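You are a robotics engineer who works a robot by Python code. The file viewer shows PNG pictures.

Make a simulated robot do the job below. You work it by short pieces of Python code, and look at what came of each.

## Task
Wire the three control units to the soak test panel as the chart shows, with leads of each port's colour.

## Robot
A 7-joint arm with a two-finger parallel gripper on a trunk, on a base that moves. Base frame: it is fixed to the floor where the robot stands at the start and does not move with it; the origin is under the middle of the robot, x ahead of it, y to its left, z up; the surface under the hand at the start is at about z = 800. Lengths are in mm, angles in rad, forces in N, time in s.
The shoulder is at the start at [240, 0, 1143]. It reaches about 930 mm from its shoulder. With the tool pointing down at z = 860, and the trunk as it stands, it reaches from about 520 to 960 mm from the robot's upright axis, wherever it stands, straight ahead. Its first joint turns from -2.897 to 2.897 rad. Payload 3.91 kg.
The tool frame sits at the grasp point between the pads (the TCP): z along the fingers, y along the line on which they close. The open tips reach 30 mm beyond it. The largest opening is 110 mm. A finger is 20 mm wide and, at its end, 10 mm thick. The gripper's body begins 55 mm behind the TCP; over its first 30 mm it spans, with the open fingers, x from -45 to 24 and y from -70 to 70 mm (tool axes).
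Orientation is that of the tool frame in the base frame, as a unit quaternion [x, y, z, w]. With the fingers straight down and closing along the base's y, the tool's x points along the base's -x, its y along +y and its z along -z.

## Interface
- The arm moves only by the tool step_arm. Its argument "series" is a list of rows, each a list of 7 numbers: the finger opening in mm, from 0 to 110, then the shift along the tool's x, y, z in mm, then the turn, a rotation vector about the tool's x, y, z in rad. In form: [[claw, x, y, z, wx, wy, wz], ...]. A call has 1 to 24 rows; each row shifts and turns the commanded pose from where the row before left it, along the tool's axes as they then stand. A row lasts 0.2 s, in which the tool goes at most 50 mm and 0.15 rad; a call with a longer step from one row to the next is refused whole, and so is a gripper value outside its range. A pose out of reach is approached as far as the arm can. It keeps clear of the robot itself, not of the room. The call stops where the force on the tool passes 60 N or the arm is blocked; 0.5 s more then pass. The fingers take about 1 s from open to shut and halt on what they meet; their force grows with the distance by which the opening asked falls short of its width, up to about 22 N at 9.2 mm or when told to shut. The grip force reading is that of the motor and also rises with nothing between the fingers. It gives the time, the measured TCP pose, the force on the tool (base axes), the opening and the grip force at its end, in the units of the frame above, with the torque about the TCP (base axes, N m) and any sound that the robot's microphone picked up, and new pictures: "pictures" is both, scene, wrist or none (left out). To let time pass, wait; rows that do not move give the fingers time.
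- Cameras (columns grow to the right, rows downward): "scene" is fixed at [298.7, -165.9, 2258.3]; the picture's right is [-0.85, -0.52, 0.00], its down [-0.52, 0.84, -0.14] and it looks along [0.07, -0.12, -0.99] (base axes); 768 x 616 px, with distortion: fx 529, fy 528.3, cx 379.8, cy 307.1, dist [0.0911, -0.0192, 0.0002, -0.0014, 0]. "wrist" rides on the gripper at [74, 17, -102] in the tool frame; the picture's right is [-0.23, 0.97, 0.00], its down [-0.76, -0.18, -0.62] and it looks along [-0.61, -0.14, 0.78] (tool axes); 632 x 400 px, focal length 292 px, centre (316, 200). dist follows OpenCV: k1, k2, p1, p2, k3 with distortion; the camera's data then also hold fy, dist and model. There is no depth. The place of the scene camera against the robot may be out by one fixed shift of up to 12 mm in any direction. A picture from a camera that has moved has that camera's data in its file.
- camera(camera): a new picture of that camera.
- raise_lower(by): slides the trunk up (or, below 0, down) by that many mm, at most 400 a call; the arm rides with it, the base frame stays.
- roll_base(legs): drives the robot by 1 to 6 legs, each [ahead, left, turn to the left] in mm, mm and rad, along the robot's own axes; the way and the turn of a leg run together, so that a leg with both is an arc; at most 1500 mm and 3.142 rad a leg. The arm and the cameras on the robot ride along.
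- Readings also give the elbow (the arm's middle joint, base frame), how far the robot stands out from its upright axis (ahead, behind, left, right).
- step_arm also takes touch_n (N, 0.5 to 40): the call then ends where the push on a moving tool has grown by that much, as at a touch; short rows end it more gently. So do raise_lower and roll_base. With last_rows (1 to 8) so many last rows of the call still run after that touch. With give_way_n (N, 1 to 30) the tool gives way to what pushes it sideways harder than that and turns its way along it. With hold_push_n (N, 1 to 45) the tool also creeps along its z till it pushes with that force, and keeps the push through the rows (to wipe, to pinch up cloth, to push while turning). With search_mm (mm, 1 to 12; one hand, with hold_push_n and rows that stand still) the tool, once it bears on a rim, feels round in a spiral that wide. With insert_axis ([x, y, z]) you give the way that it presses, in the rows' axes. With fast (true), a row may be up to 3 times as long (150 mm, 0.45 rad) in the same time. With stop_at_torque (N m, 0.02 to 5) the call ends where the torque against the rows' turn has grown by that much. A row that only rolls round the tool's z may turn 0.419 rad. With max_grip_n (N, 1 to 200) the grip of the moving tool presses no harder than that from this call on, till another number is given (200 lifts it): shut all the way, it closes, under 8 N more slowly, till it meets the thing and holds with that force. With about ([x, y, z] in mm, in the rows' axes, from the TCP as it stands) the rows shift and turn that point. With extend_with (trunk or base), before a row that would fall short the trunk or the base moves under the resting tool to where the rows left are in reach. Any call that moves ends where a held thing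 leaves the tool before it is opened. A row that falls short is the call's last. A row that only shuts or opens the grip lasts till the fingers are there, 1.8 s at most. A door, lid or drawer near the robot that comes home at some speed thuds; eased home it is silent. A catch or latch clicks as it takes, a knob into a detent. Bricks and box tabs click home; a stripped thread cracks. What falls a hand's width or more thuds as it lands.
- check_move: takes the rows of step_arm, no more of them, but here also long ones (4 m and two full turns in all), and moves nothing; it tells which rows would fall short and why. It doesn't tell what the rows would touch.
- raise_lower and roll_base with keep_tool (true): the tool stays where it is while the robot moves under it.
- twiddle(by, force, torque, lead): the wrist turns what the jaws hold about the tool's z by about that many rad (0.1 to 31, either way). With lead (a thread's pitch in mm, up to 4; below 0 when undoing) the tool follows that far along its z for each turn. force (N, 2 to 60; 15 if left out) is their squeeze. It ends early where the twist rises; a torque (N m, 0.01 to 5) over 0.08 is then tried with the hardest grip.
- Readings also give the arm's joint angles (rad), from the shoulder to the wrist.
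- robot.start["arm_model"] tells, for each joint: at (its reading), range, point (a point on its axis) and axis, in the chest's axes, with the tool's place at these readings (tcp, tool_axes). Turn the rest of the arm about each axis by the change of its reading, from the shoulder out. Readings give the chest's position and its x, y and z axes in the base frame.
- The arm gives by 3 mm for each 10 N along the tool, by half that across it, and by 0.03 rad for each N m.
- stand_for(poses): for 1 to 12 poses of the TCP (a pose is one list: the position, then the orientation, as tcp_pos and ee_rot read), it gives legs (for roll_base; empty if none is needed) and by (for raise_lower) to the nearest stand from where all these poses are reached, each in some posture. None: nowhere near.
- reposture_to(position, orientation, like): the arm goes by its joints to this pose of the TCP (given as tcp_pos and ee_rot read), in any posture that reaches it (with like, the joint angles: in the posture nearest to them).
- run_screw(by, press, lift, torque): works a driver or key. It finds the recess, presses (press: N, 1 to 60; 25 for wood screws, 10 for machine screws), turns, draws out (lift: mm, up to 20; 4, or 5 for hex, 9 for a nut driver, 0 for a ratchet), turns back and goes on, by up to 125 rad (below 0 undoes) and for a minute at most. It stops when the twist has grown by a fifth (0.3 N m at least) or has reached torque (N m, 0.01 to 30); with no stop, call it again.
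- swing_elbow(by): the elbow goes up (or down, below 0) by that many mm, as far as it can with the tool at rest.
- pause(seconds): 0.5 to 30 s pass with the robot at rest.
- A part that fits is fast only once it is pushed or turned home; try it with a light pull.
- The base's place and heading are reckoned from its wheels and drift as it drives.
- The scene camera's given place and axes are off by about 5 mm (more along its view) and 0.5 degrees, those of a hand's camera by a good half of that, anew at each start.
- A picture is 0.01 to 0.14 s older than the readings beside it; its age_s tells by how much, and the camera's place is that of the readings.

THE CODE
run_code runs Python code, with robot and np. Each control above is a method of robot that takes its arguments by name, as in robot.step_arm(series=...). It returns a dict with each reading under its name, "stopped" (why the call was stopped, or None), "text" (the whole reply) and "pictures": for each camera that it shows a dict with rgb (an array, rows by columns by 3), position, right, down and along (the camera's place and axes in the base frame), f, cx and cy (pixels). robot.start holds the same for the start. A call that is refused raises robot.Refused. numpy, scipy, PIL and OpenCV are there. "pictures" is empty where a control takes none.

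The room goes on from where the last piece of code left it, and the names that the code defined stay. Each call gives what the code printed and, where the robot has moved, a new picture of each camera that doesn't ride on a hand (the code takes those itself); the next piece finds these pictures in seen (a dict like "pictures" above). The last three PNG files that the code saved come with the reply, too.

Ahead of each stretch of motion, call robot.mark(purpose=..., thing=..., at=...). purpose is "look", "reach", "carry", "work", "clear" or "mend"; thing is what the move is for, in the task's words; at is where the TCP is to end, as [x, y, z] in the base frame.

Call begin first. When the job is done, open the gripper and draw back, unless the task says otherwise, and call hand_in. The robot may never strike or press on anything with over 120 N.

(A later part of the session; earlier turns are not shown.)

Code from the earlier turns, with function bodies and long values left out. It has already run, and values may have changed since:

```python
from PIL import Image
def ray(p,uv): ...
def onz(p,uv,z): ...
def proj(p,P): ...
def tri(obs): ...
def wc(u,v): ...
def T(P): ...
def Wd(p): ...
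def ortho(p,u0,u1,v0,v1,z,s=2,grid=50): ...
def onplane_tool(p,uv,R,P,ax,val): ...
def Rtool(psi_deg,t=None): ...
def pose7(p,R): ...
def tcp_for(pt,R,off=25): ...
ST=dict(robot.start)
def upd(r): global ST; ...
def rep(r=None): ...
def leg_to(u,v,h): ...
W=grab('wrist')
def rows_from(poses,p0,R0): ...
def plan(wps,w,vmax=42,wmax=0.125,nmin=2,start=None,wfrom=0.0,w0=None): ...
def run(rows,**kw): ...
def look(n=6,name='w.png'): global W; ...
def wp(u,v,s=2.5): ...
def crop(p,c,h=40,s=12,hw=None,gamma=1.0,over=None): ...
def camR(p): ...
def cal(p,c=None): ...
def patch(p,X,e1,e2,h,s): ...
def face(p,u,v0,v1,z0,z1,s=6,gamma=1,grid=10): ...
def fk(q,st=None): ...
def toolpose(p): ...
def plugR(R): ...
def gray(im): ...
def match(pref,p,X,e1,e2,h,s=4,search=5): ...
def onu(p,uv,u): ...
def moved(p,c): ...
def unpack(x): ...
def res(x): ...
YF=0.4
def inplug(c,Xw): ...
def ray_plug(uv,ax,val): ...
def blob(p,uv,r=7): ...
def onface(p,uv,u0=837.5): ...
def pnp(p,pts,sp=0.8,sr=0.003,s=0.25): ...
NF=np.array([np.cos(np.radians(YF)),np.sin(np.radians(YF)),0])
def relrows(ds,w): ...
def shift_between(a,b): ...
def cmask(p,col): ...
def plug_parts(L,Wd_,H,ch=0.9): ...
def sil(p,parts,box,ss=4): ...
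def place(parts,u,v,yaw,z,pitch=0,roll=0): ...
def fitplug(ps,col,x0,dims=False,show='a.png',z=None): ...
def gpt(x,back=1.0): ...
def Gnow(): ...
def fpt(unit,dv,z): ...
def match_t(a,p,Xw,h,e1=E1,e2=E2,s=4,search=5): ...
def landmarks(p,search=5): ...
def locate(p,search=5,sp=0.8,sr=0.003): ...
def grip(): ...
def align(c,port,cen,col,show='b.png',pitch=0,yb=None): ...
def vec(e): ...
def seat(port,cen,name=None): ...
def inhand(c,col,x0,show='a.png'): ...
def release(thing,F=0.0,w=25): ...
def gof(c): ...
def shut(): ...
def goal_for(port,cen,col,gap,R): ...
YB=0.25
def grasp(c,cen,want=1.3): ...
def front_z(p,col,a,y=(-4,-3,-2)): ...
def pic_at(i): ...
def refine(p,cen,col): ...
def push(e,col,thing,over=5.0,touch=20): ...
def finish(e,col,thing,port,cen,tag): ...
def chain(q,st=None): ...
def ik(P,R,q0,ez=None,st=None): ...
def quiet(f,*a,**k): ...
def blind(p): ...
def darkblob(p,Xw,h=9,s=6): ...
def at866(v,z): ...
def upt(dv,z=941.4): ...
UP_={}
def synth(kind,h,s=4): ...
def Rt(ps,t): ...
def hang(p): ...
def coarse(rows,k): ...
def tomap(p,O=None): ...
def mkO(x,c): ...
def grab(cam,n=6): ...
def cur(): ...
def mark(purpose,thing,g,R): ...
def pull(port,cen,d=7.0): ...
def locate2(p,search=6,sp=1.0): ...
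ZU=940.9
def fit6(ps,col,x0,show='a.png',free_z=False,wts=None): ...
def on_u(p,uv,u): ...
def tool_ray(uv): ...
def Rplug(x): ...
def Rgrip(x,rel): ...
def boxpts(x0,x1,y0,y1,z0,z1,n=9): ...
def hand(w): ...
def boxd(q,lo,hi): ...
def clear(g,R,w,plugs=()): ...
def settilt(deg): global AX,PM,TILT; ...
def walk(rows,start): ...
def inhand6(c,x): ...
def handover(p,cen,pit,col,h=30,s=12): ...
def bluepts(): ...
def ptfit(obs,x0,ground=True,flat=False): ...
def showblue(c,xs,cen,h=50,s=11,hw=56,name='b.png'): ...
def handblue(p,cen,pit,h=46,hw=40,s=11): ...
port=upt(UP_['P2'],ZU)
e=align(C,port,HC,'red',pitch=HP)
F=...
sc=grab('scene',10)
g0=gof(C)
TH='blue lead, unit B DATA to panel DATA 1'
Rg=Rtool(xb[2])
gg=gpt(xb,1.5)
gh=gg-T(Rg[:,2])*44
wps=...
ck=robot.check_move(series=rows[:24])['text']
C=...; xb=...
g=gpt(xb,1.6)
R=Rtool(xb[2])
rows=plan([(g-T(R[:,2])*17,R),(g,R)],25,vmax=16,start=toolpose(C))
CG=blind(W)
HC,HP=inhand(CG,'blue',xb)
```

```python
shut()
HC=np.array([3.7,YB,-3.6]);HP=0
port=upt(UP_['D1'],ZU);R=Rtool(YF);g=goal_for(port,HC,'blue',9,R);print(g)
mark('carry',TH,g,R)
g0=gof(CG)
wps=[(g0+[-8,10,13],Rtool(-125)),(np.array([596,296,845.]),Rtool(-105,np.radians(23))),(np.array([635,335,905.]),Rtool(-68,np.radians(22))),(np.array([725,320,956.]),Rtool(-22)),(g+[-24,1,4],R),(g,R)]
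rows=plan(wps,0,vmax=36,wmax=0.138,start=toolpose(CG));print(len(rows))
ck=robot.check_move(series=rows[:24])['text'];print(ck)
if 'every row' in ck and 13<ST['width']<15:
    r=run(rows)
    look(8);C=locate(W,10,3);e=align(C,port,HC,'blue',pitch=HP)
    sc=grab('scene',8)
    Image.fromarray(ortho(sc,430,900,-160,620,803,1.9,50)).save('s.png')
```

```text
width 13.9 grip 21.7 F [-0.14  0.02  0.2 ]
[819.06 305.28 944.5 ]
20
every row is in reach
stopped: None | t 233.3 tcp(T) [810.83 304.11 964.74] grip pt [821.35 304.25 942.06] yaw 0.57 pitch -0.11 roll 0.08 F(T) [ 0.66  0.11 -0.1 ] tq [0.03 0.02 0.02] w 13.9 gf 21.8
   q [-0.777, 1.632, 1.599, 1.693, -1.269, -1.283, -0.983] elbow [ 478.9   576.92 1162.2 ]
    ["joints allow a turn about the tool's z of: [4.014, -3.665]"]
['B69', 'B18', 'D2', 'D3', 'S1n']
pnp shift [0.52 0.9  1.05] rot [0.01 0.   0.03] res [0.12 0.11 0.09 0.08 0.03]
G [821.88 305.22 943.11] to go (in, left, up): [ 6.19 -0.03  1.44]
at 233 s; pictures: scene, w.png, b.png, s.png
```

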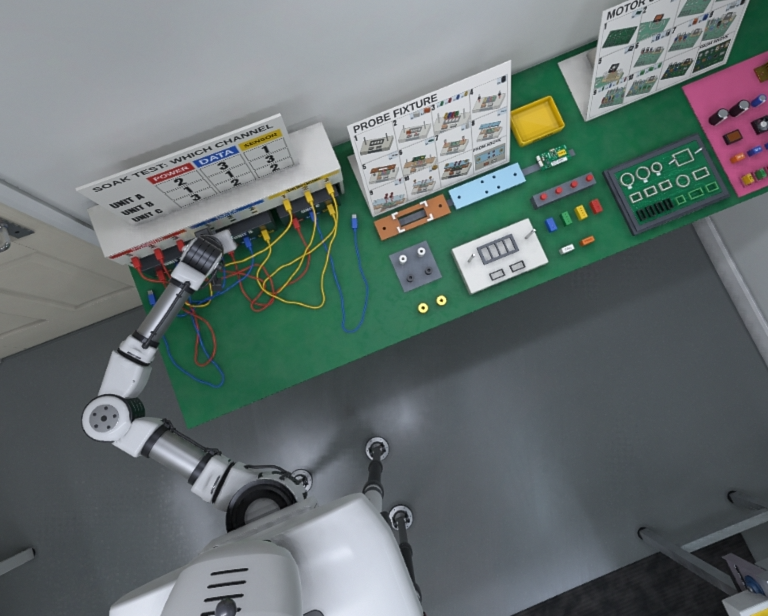

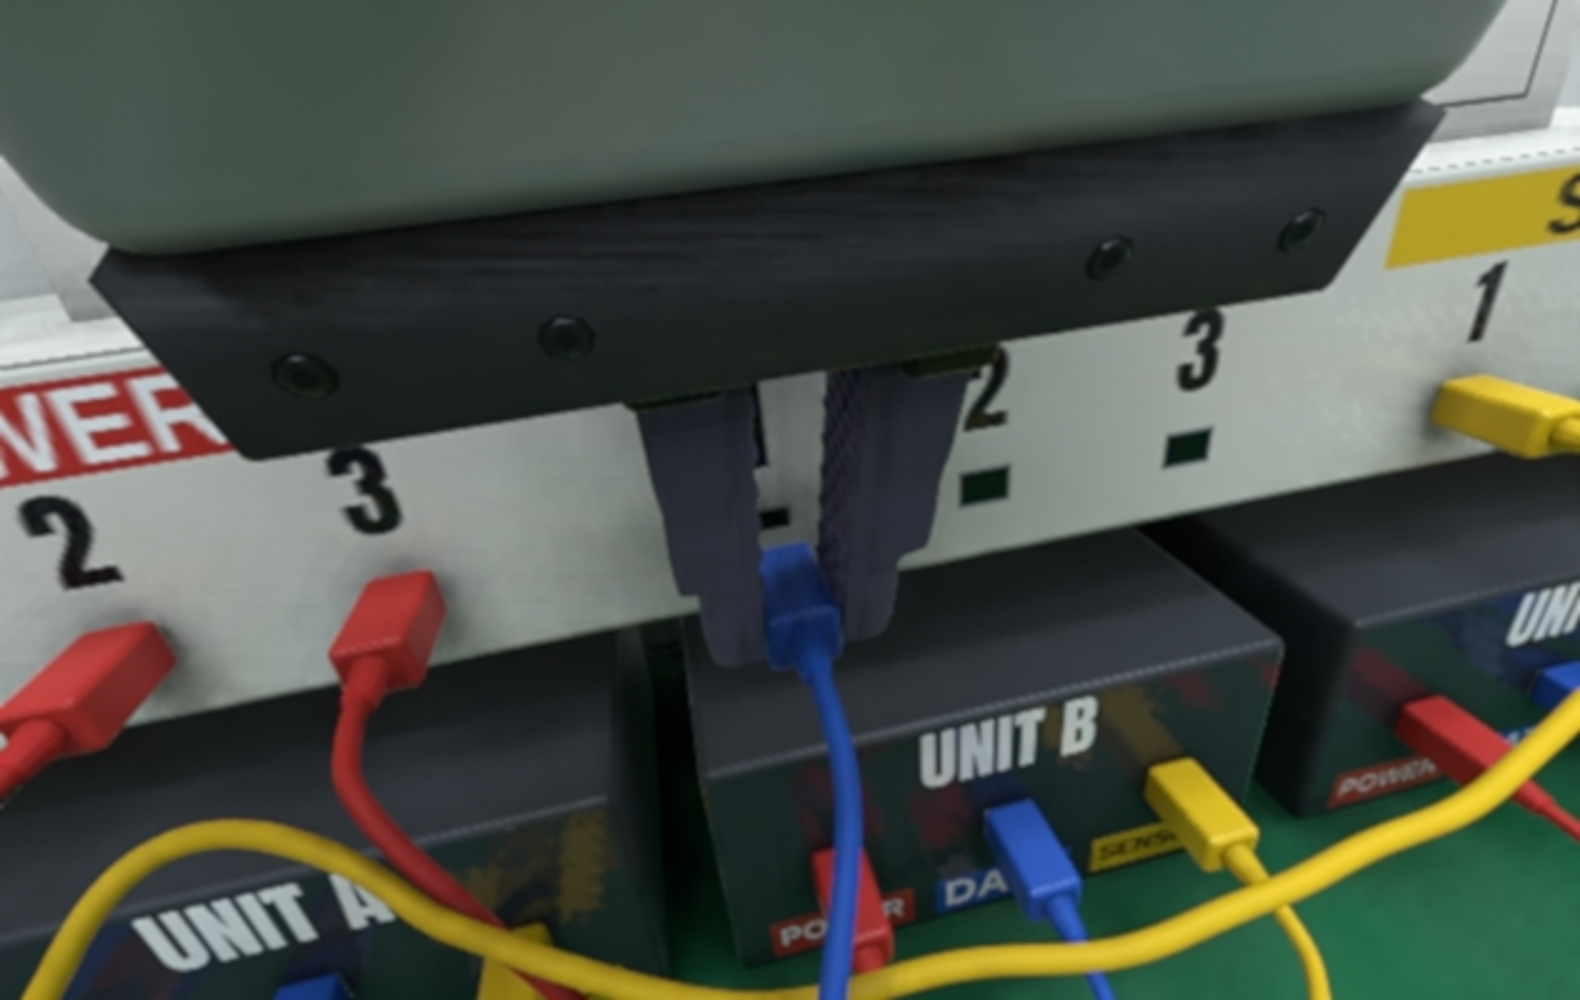

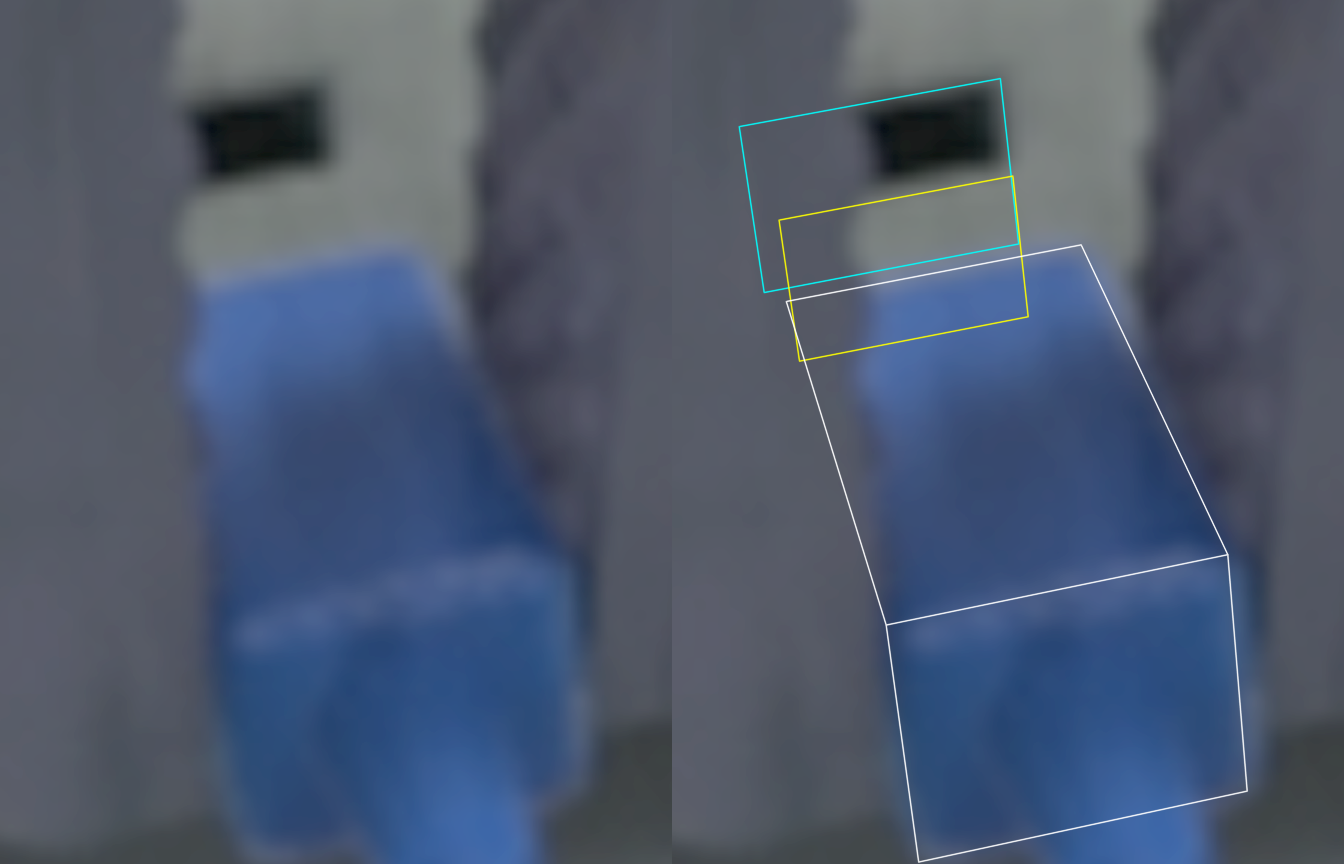

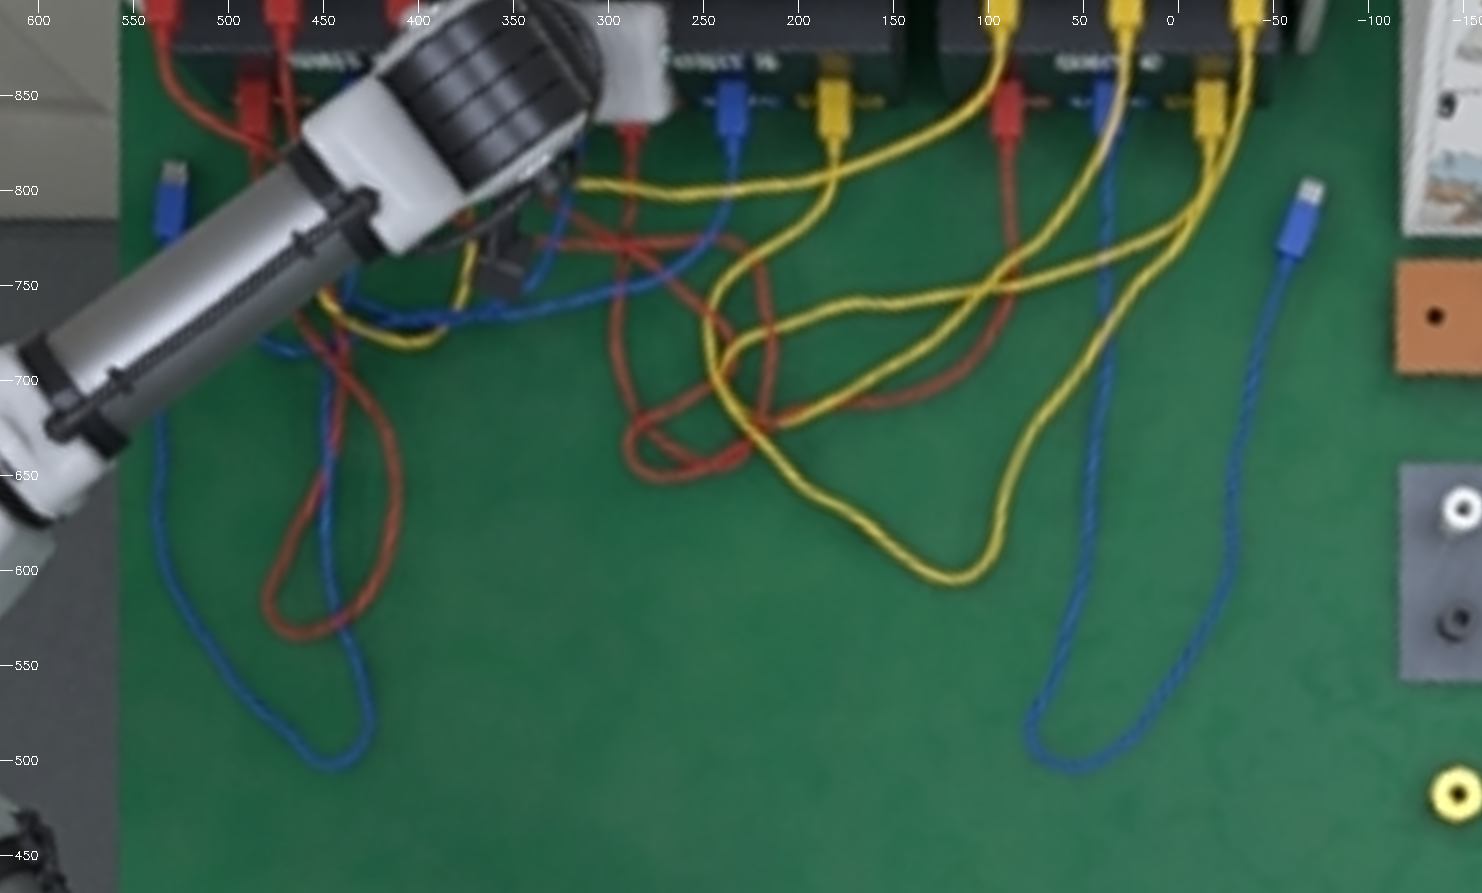

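```python
C,F=finish(np.array([e[0],0.0,1.2]),'blue',TH,port,HC,'D1')
if F is not None and F<2.5:
    run(relrows([-NF*(5-F)/2.8],0));C=seat(port,HC);F=T(ST['ft_force'])@NF;print('pull force %.1f'%F)
```

```text
stopped: None | t 235.8 tcp(T) [831.75 306.1  967.52] grip pt [842.   306.21 944.71] yaw 0.57 pitch -0.79 roll 0.03 F(T) [-12.11   1.72   0.4 ] tq [-0.01  0.29  0.07] w 13.9 gf 22.0
   q [-0.735, 1.625, 1.6, 1.602, -1.288, -1.278, -0.93] elbow [ 488.84  564.23 1163.3 ]
    ["joints allow a turn about the tool's z of: [3.84, -3.665]", 'heard: snap']
stopped: None | t 236.4 tcp(T) [829.23 305.74 965.72] grip pt [839.81 305.89 943.07] yaw 0.62 pitch 0.04 roll 0.09 F(T) [ 6.02  0.9  -1.1 ] tq [ 0.02 -0.17  0.  ] w 13.9 gf 21.7
   q [-0.745, 1.623, 1.599, 1.623, -1.267, -1.271, -0.948] elbow [ 485.22  565.81 1161.  ]
    ["joints allow a turn about the tool's z of: [4.014, -3.665]"]
['B18', 'D2', 'D2n', 'D3']
pnp shift [-0.01 -0.73  0.87] rot [ 0.08 -0.11 -0.03] res [0.05 0.14 0.75 0.08]
port in plug frame [15.8   0.39 -3.29]  body-to-face gap -0.90
pull force 6.0
at 236 s; pictures: scene, w.png
```

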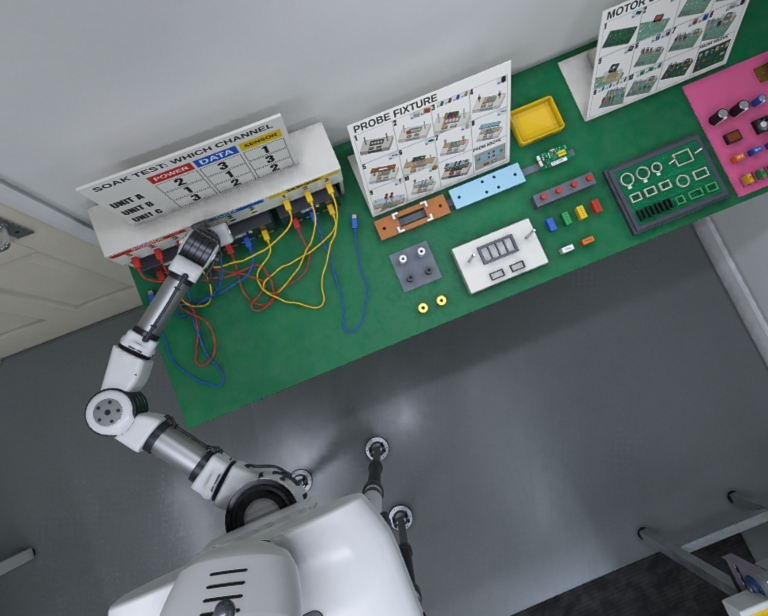

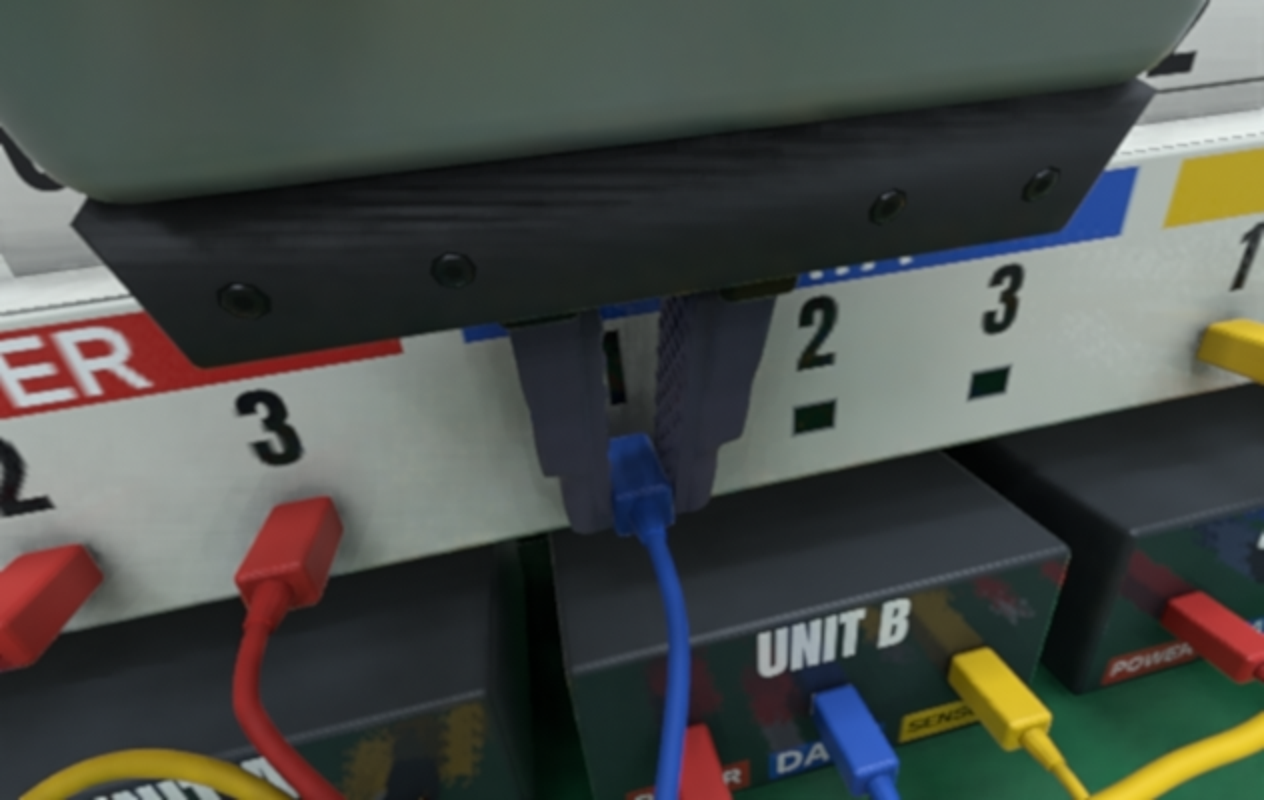

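```python
C=release(TH,F)
g0=gof(C);print(g0)
TH='blue lead, unit A DATA to panel DATA 3'
xb=(780,545,-3)
Rg=Rtool(xb[2]);gg=gpt(xb,1.5);gh=gg-T(Rg[:,2])*44;print(gh)
wps=[(g0+[-12,0,25],Rtool(YF)),(np.array([785,430,978.]),Rtool(-1)),(np.array([750,540,935.]),Rtool(-3)),(gh,Rg)]
rows=plan(wps,25,start=toolpose(C));print(len(rows))
ck=robot.check_move(series=rows[:24])['text'];print(ck)
if 'every row' in ck:
    mark('reach',TH,gg,Rg);r=run(rows)
    look(8);C=locate2(W,search=7,sp=2);print(gof(C))
    xb=fitplug([C],'blue',xb);x6=fit6([C],'blue',(*xb,0,0),show=None)
    sc=grab('scene',8)
    Image.fromarray(ortho(sc,430,900,-160,620,803,1.9,50)).save('s.png')
```

```text
['B18', 'D2', 'D3']
pnp shift [-0.31 -0.11  0.21] rot [ 0.01  0.02 -0.02] res [0.04 0.03 0.03]
[839.93 304.98 943.95]
[759.93 546.05 849.68]
12
every row is in reach
stopped: None | t 240.1 tcp(T) [752.2  546.62 870.09] grip pt [762.83 545.96 847.48] yaw -2.85 pitch 0.21 roll -0.34 F(T) [ 0.57 -0.45  0.3 ] tq [-0.03  0.02  0.02] w 25.3 gf 0.1
   q [-1.3, 1.464, 1.695, 1.737, -1.26, -1.063, -0.457] elbow [ 324.2   684.76 1096.7 ]
    ["joints allow a turn about the tool's z of: [3.491, -3.142]"]
['B18', 'A0', 'A-17', 'A-68']
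shift [-1.58 -1.15  0.03] rot [-0.07 -0.   -0.09] res [0.08 0.07 0.05 0.16]
[761.22 544.51 847.81]
blue [778.96 544.29  -4.97]
blue [777.02 544.61  -4.93   4.83   4.73] z 807.2 cost 14.7
at 240 s; pictures: scene, w.png, a.png, s.png
```

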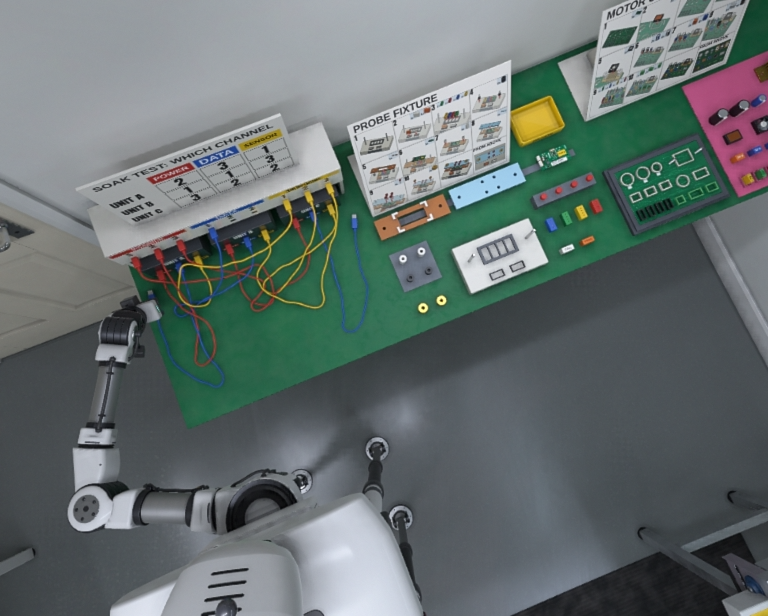

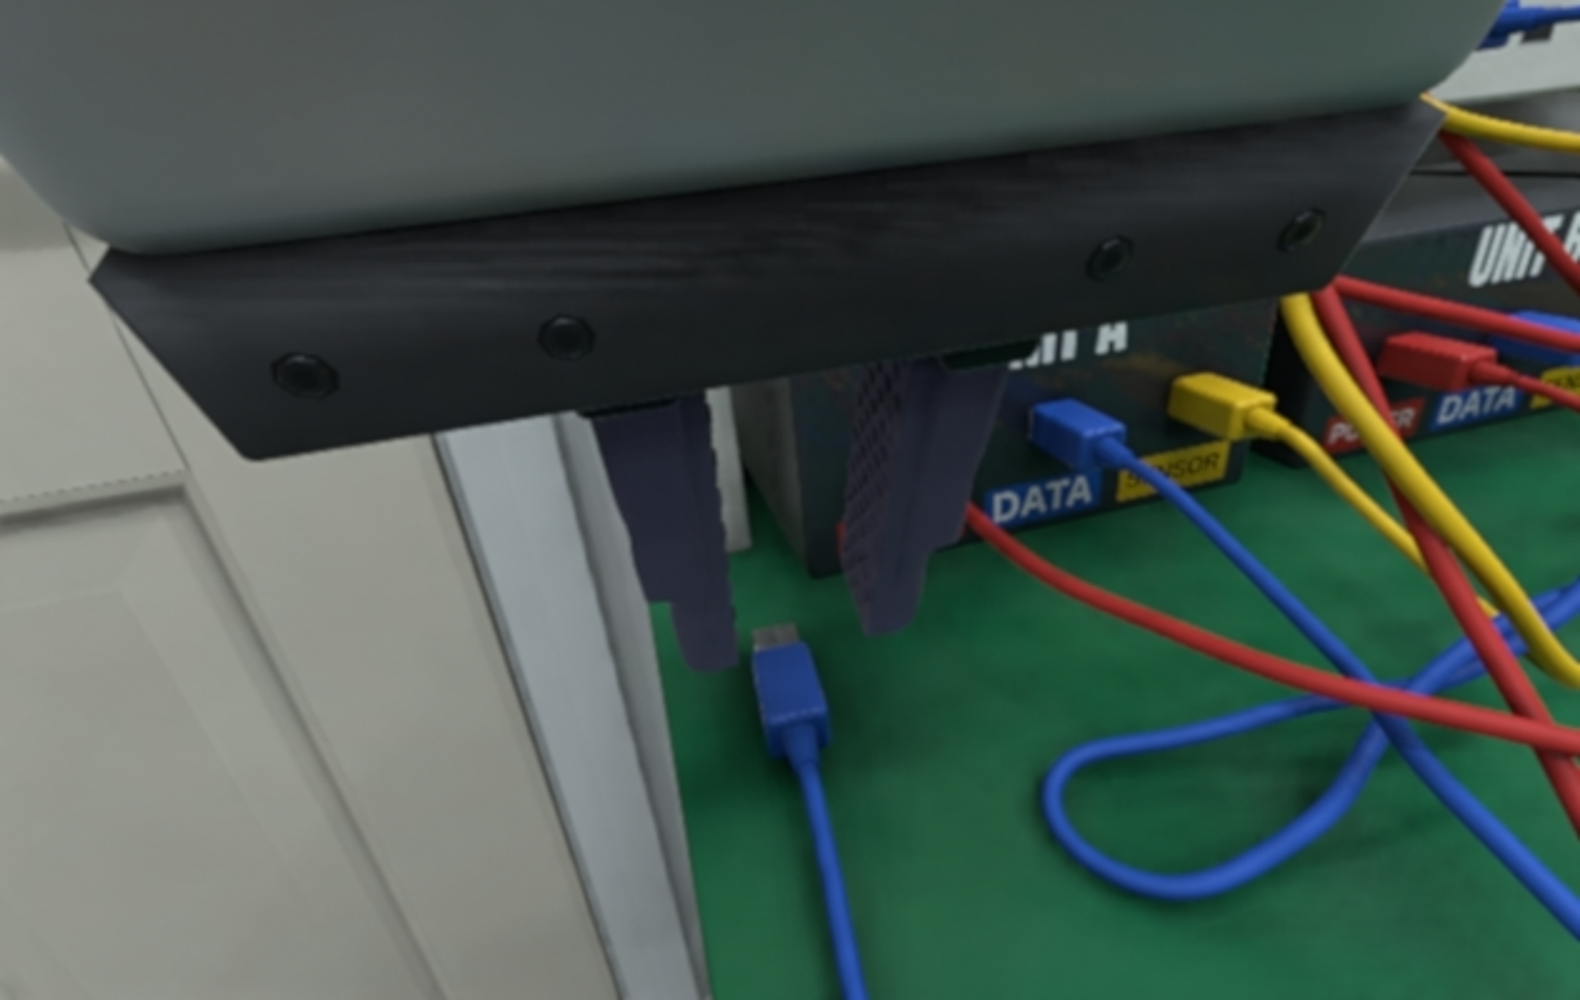

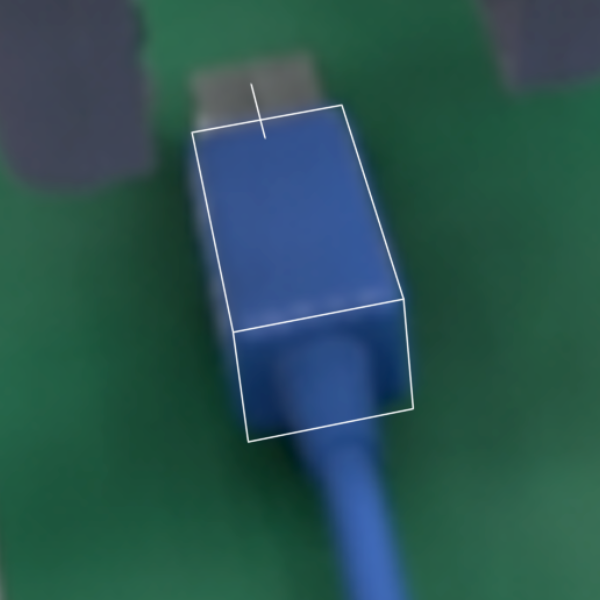

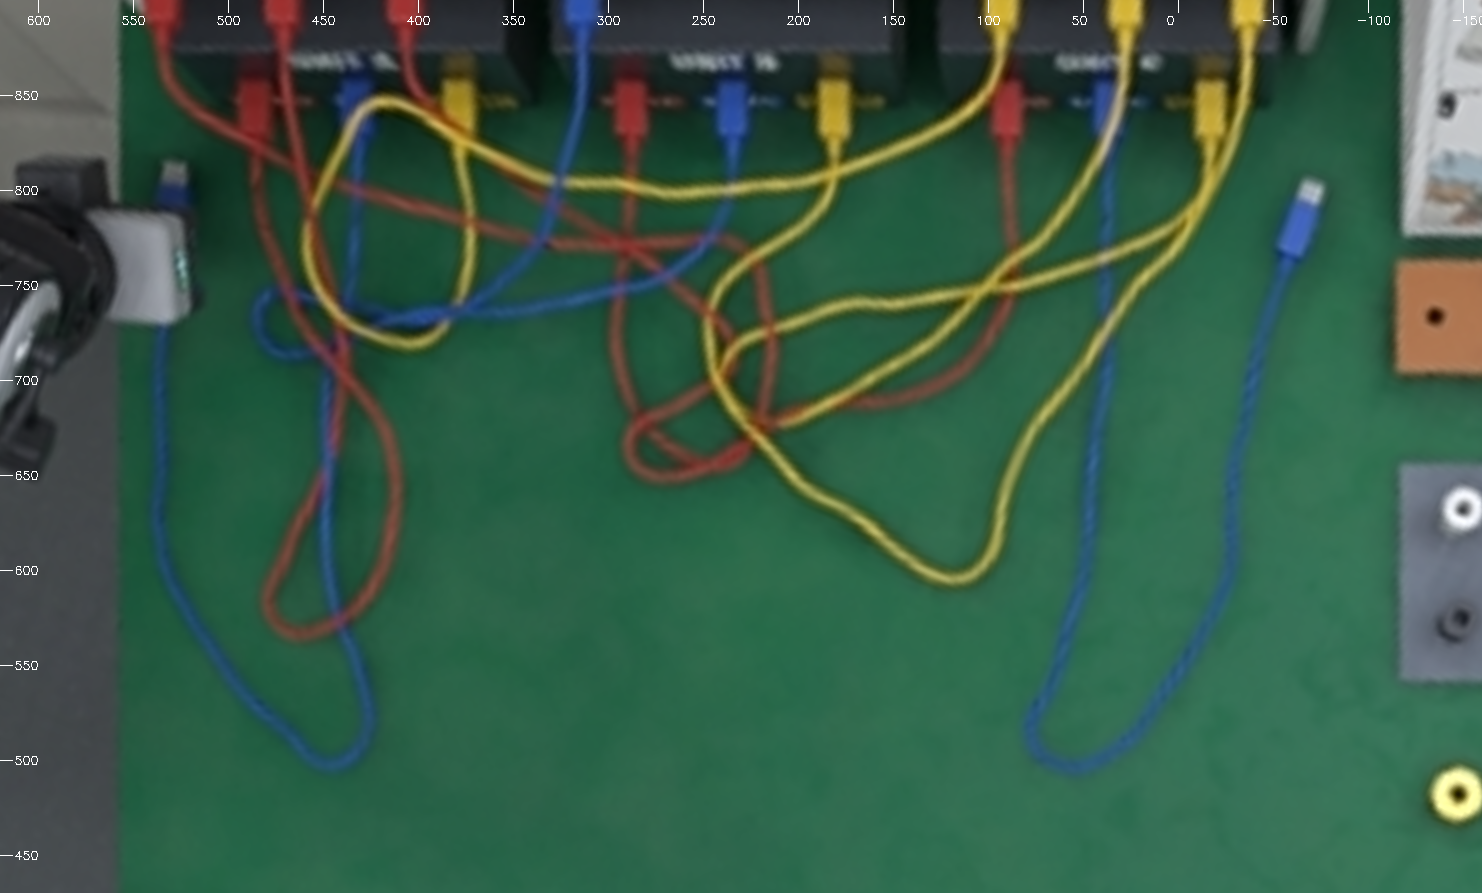

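```python
g=gpt(xb,1.6);R=Rtool(xb[2])
rows=plan([(g-T(R[:,2])*17,R),(g,R)],25,vmax=16,start=toolpose(C));print(len(rows));r=run(rows)
look(8);CG=locate2(W,search=7,sp=2);HC,HP=inhand(CG,'blue',xb,show=None)
Image.fromarray(handblue(W,HC,HP)).save('b.png')
```

```text
5
stopped: None | t 241.5 tcp(T) [766.35 546.3  831.  ] grip pt [776.82 545.52 808.32] yaw -4.72 pitch -0.15 roll 0.21 F(T) [-0.2  0.1  0.2] tq [-0.04  0.02  0.01] w 25.3 gf 0.1
   q [-1.25, 1.412, 1.738, 1.642, -1.229, -1.012, -0.396] elbow [ 343.6   674.86 1077.4 ]
    ["joints allow a turn about the tool's z of: [3.491, -3.142]"]
['B34', 'B18', 'A-17']
shift [-0.84 -0.79  0.07] rot [-0.03 -0.02 -0.07] res [0.08 0.09 0.02]
blue [778.28 544.33  -5.06]
G [775.99 544.52 809.73] in hand centre [ 2.71 -0.01 -3.78] yaw -0.27 pitch 0.13
at 241 s; pictures: scene, w.png, b.png
```

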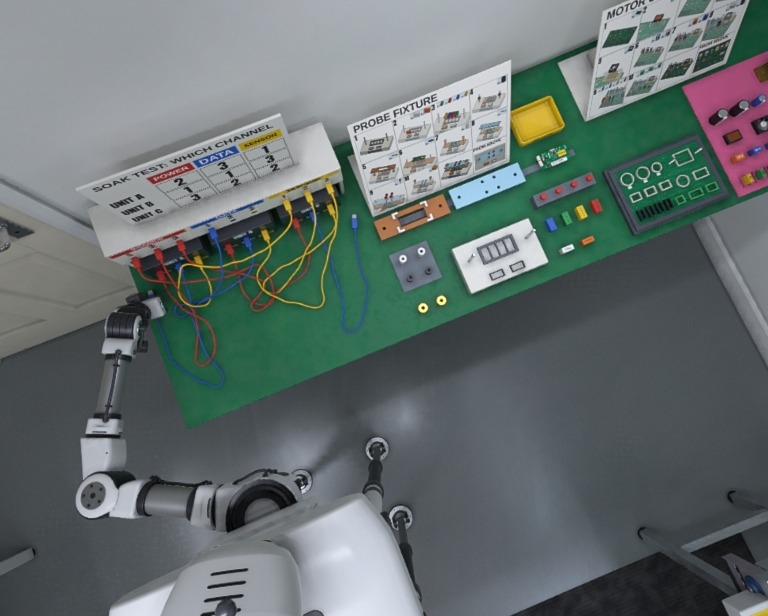

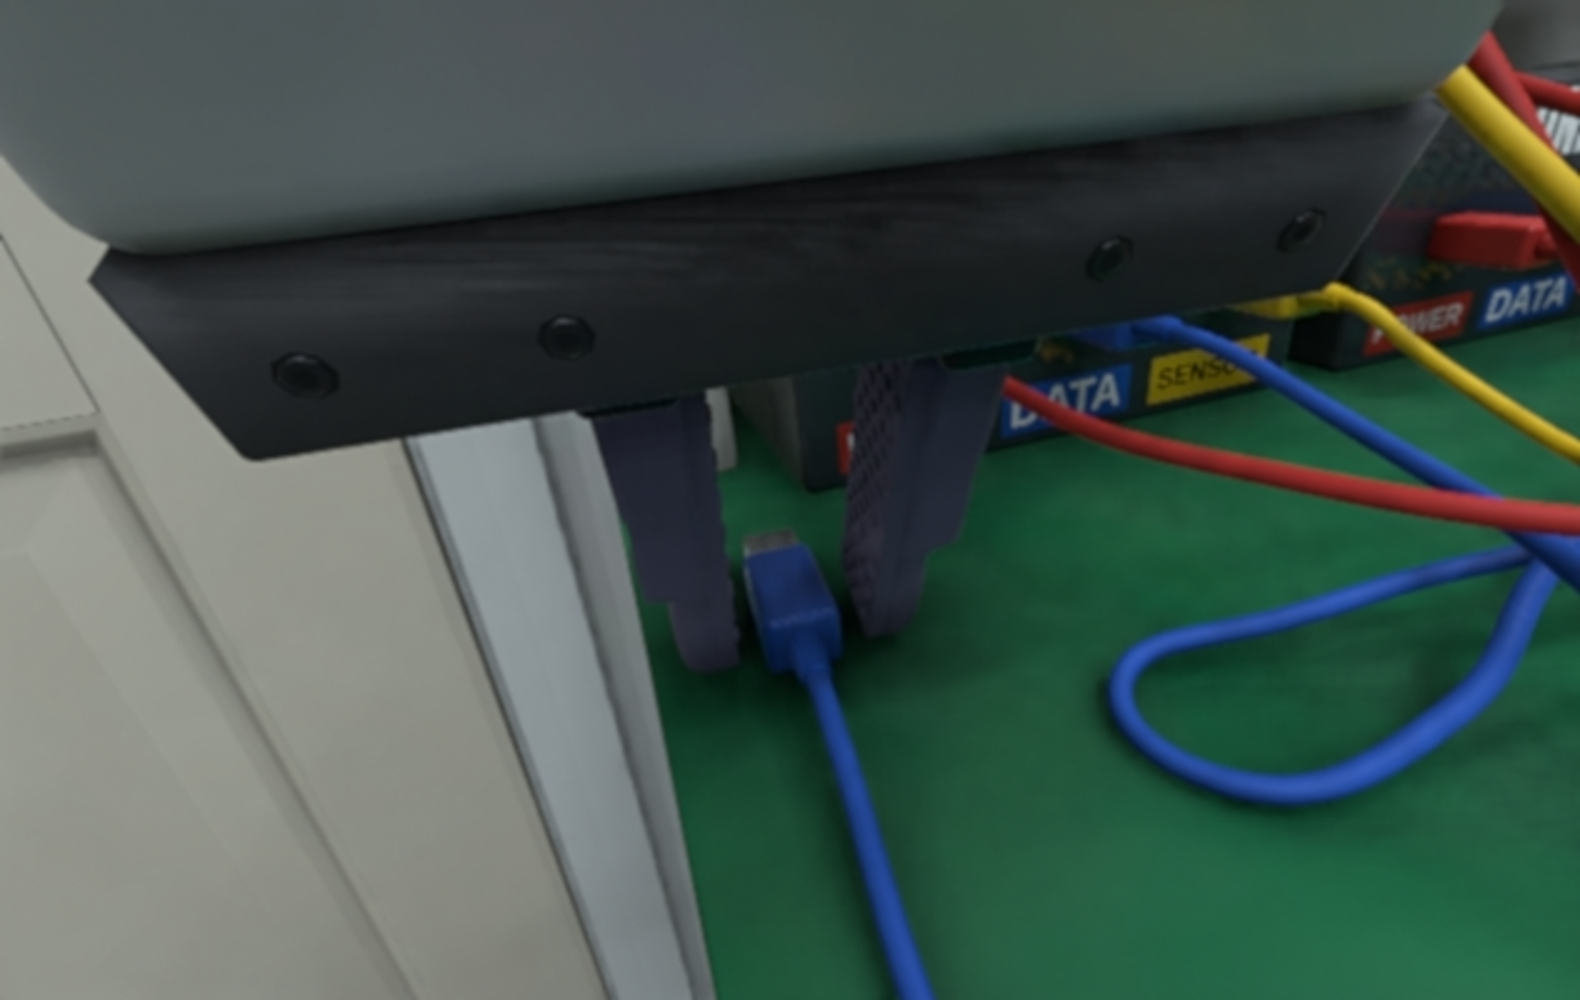

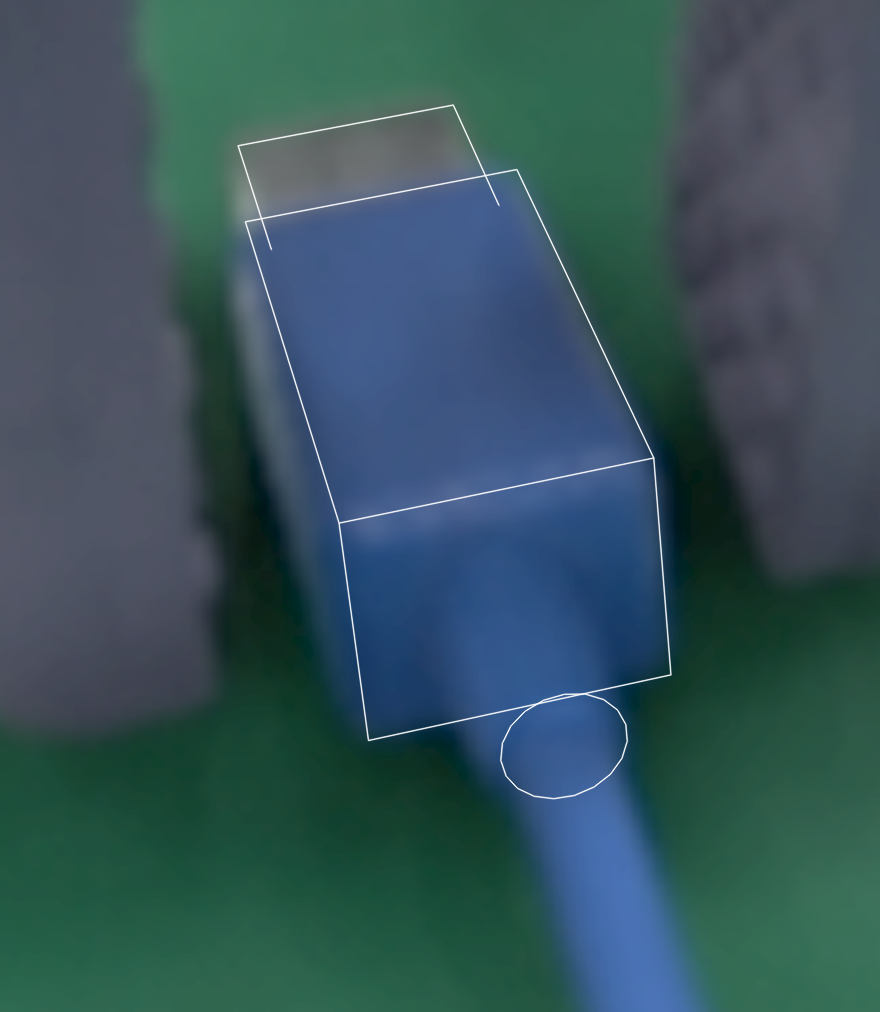

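```python
shut()
HC=np.array([2.5,YB,-3.6]);HP=0
port=upt(UP_['D3'],ZU);R=Rtool(YF);g=goal_for(port,HC,'blue',6,R);print(g)
mark('carry',TH,g,R)
g0=gof(CG)
wps=[(g0+[-24,2,52],Rtool(-5)),(np.array([726,528,935.]),Rtool(-8)),(np.array([724,420,966.]),Rtool(-14)),(np.array([748,295,966.]),Rtool(-11)),(np.array([775,218,957.]),Rtool(-4))]
rows=plan(wps,0,vmax=36,start=toolpose(CG));print(len(rows))
ck=robot.check_move(series=rows[:24])['text'];print(ck)
if 'every row' in ck and 13<ST['width']<15:
    r=run(rows)
    look(6);C=locate(W,10,3);print(gof(C))
    sc=grab('scene',8)
    Image.fromarray(ortho(sc,430,900,-160,620,803,1.9,50)).save('s.png')
```

```text
width 13.8 grip 21.5 F [-0.26  0.18  0.7 ]
[824.07 189.61 944.5 ]
15
every row is in reach
stopped: None | t 245.7 tcp(T) [764.45 220.19 980.33] grip pt [774.98 219.45 957.67] yaw -4.08 pitch -0.02 roll 0.04 F(T) [-0.79 -0.45 -0.2 ] tq [-0.01  0.01 -0.04] w 13.8 gf 22.2
   q [-0.682, 1.667, 1.59, 1.833, -1.264, -1.33, -1.133] elbow [ 497.27  549.35 1178.3 ]
    ["joints allow a turn about the tool's z of: [4.189, -2.269]"]
['D2', 'D1n']
pnp shift [-1.58 -0.55  0.58] rot [ 0.03  0.01 -0.02] res [0.06 0.05]
[773.39 218.91 958.22]
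at 246 s; pictures: scene, w.png, s.png
```

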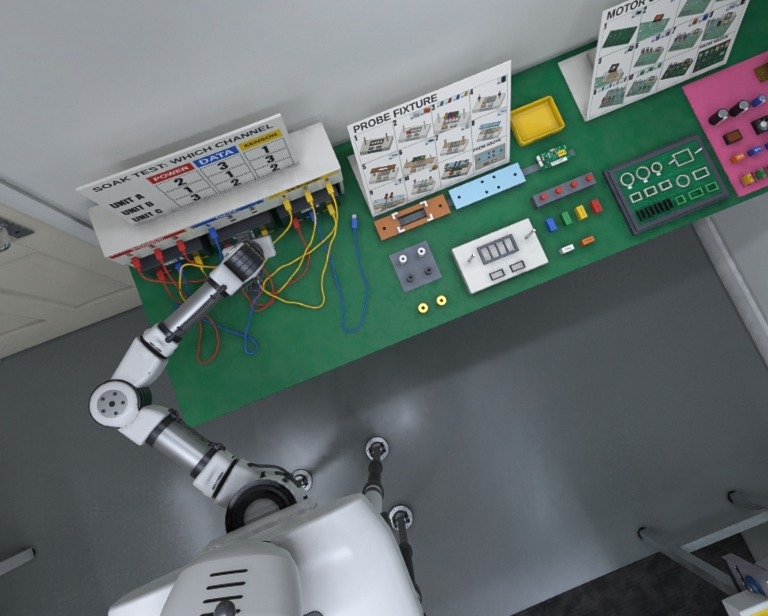

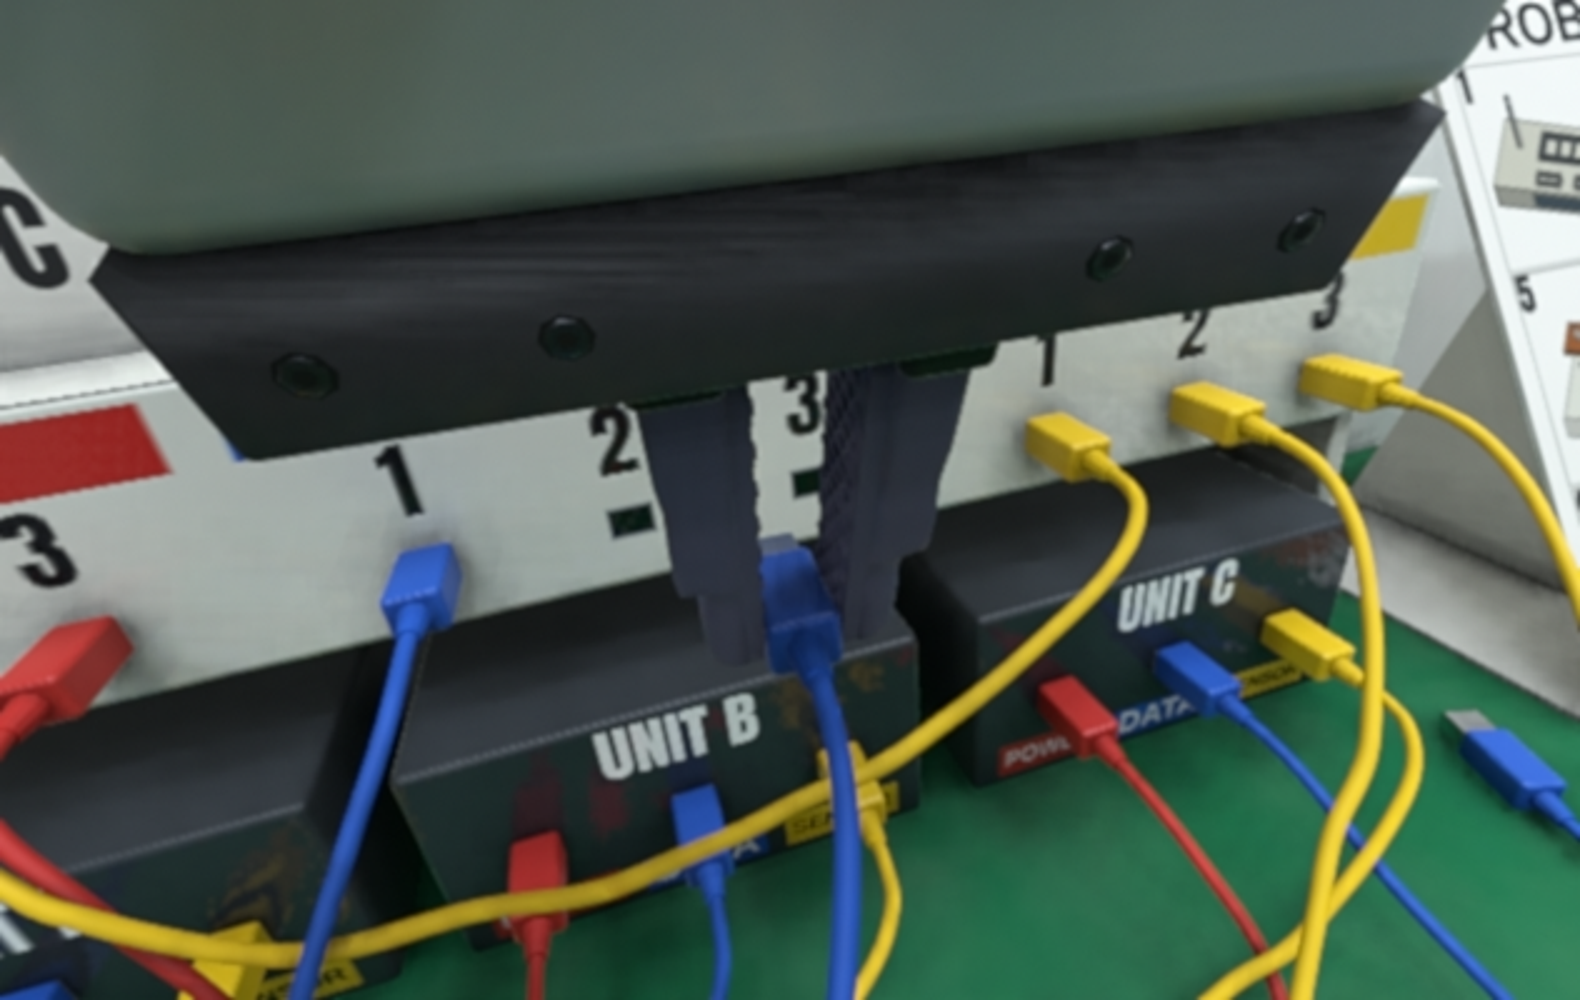

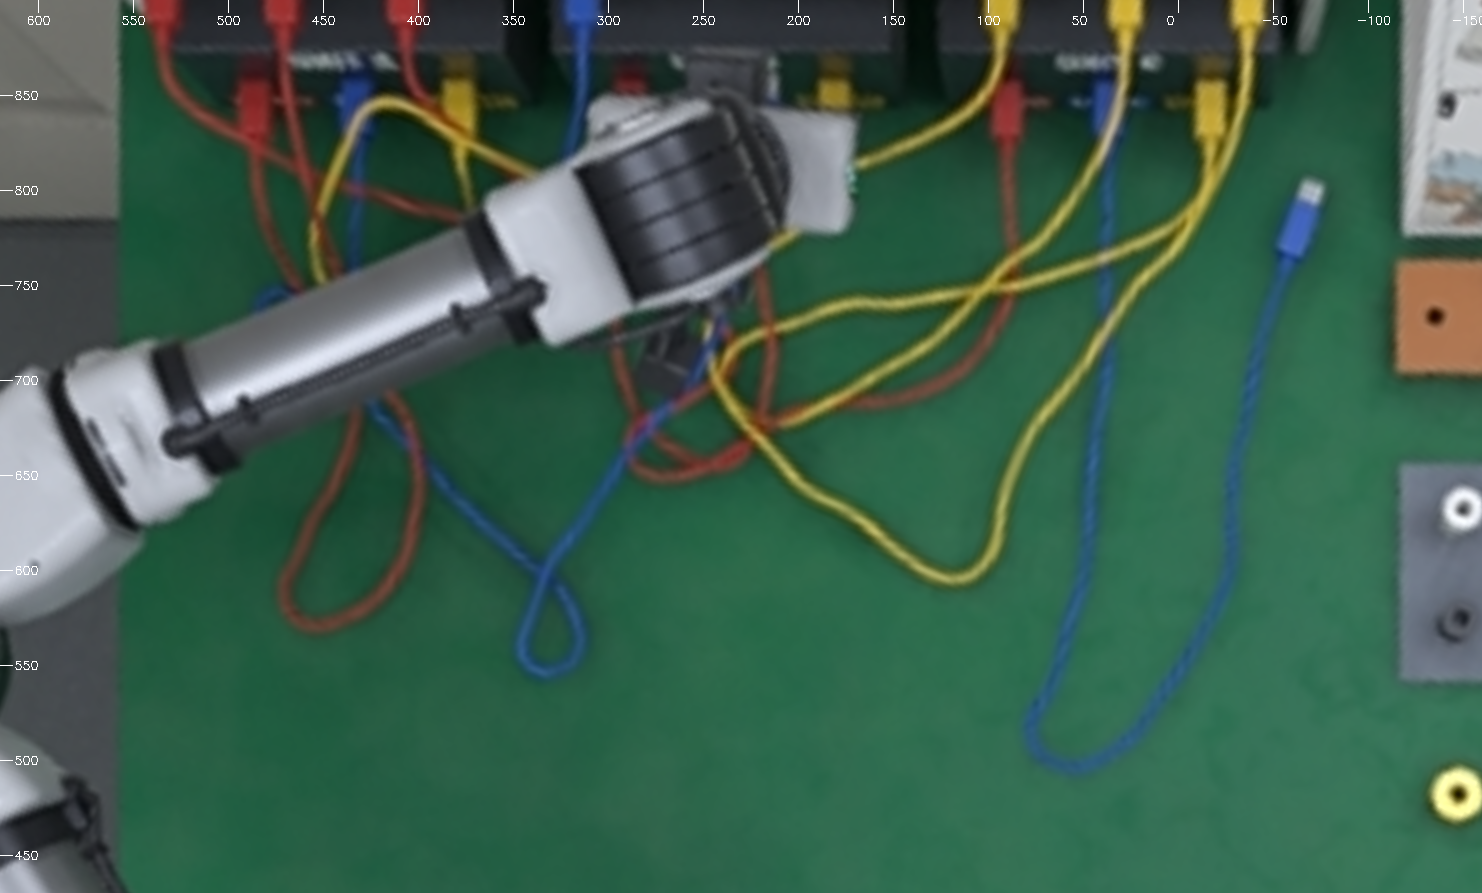

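```python
g=goal_for(port,HC,'blue',5.5,R)
rows=plan([(g+[-17,3,1.5],R),(g,R)],0,vmax=17,start=toolpose(C));print(len(rows));r=run(rows)
look(8);C=locate(W,7,2.0);print(front_z(W,'blue',HC[0]+13)-6.55)
e=align(C,port,HC,'blue',pitch=HP)
```

```text
6
stopped: None | t 247.1 tcp(T) [815.16 190.02 966.86] grip pt [825.76 189.97 944.22] yaw 0.24 pitch 0.11 roll -0.23 F(T) [-0.74  1.19 -0.3 ] tq [0.02 0.03 0.01] w 13.8 gf 22.0
   q [-0.524, 1.646, 1.618, 1.602, -1.248, -1.321, -1.14] elbow [ 528.18  499.87 1167.5 ]
    ["joints allow a turn about the tool's z of: [4.189, -3.491]"]
['D2', 'D2n', 'S2n', 'D1n', 'S1n']
pnp shift [-1.02 -0.17  0.22] rot [0.13 0.   0.06] res [0.06 0.42 0.13 0.15 0.21]
-4.916666666666663
G [824.76 190.13 944.4 ] to go (in, left, up): [ 5.3  -0.47  0.05]
at 247 s; pictures: scene, w.png, b.png
```

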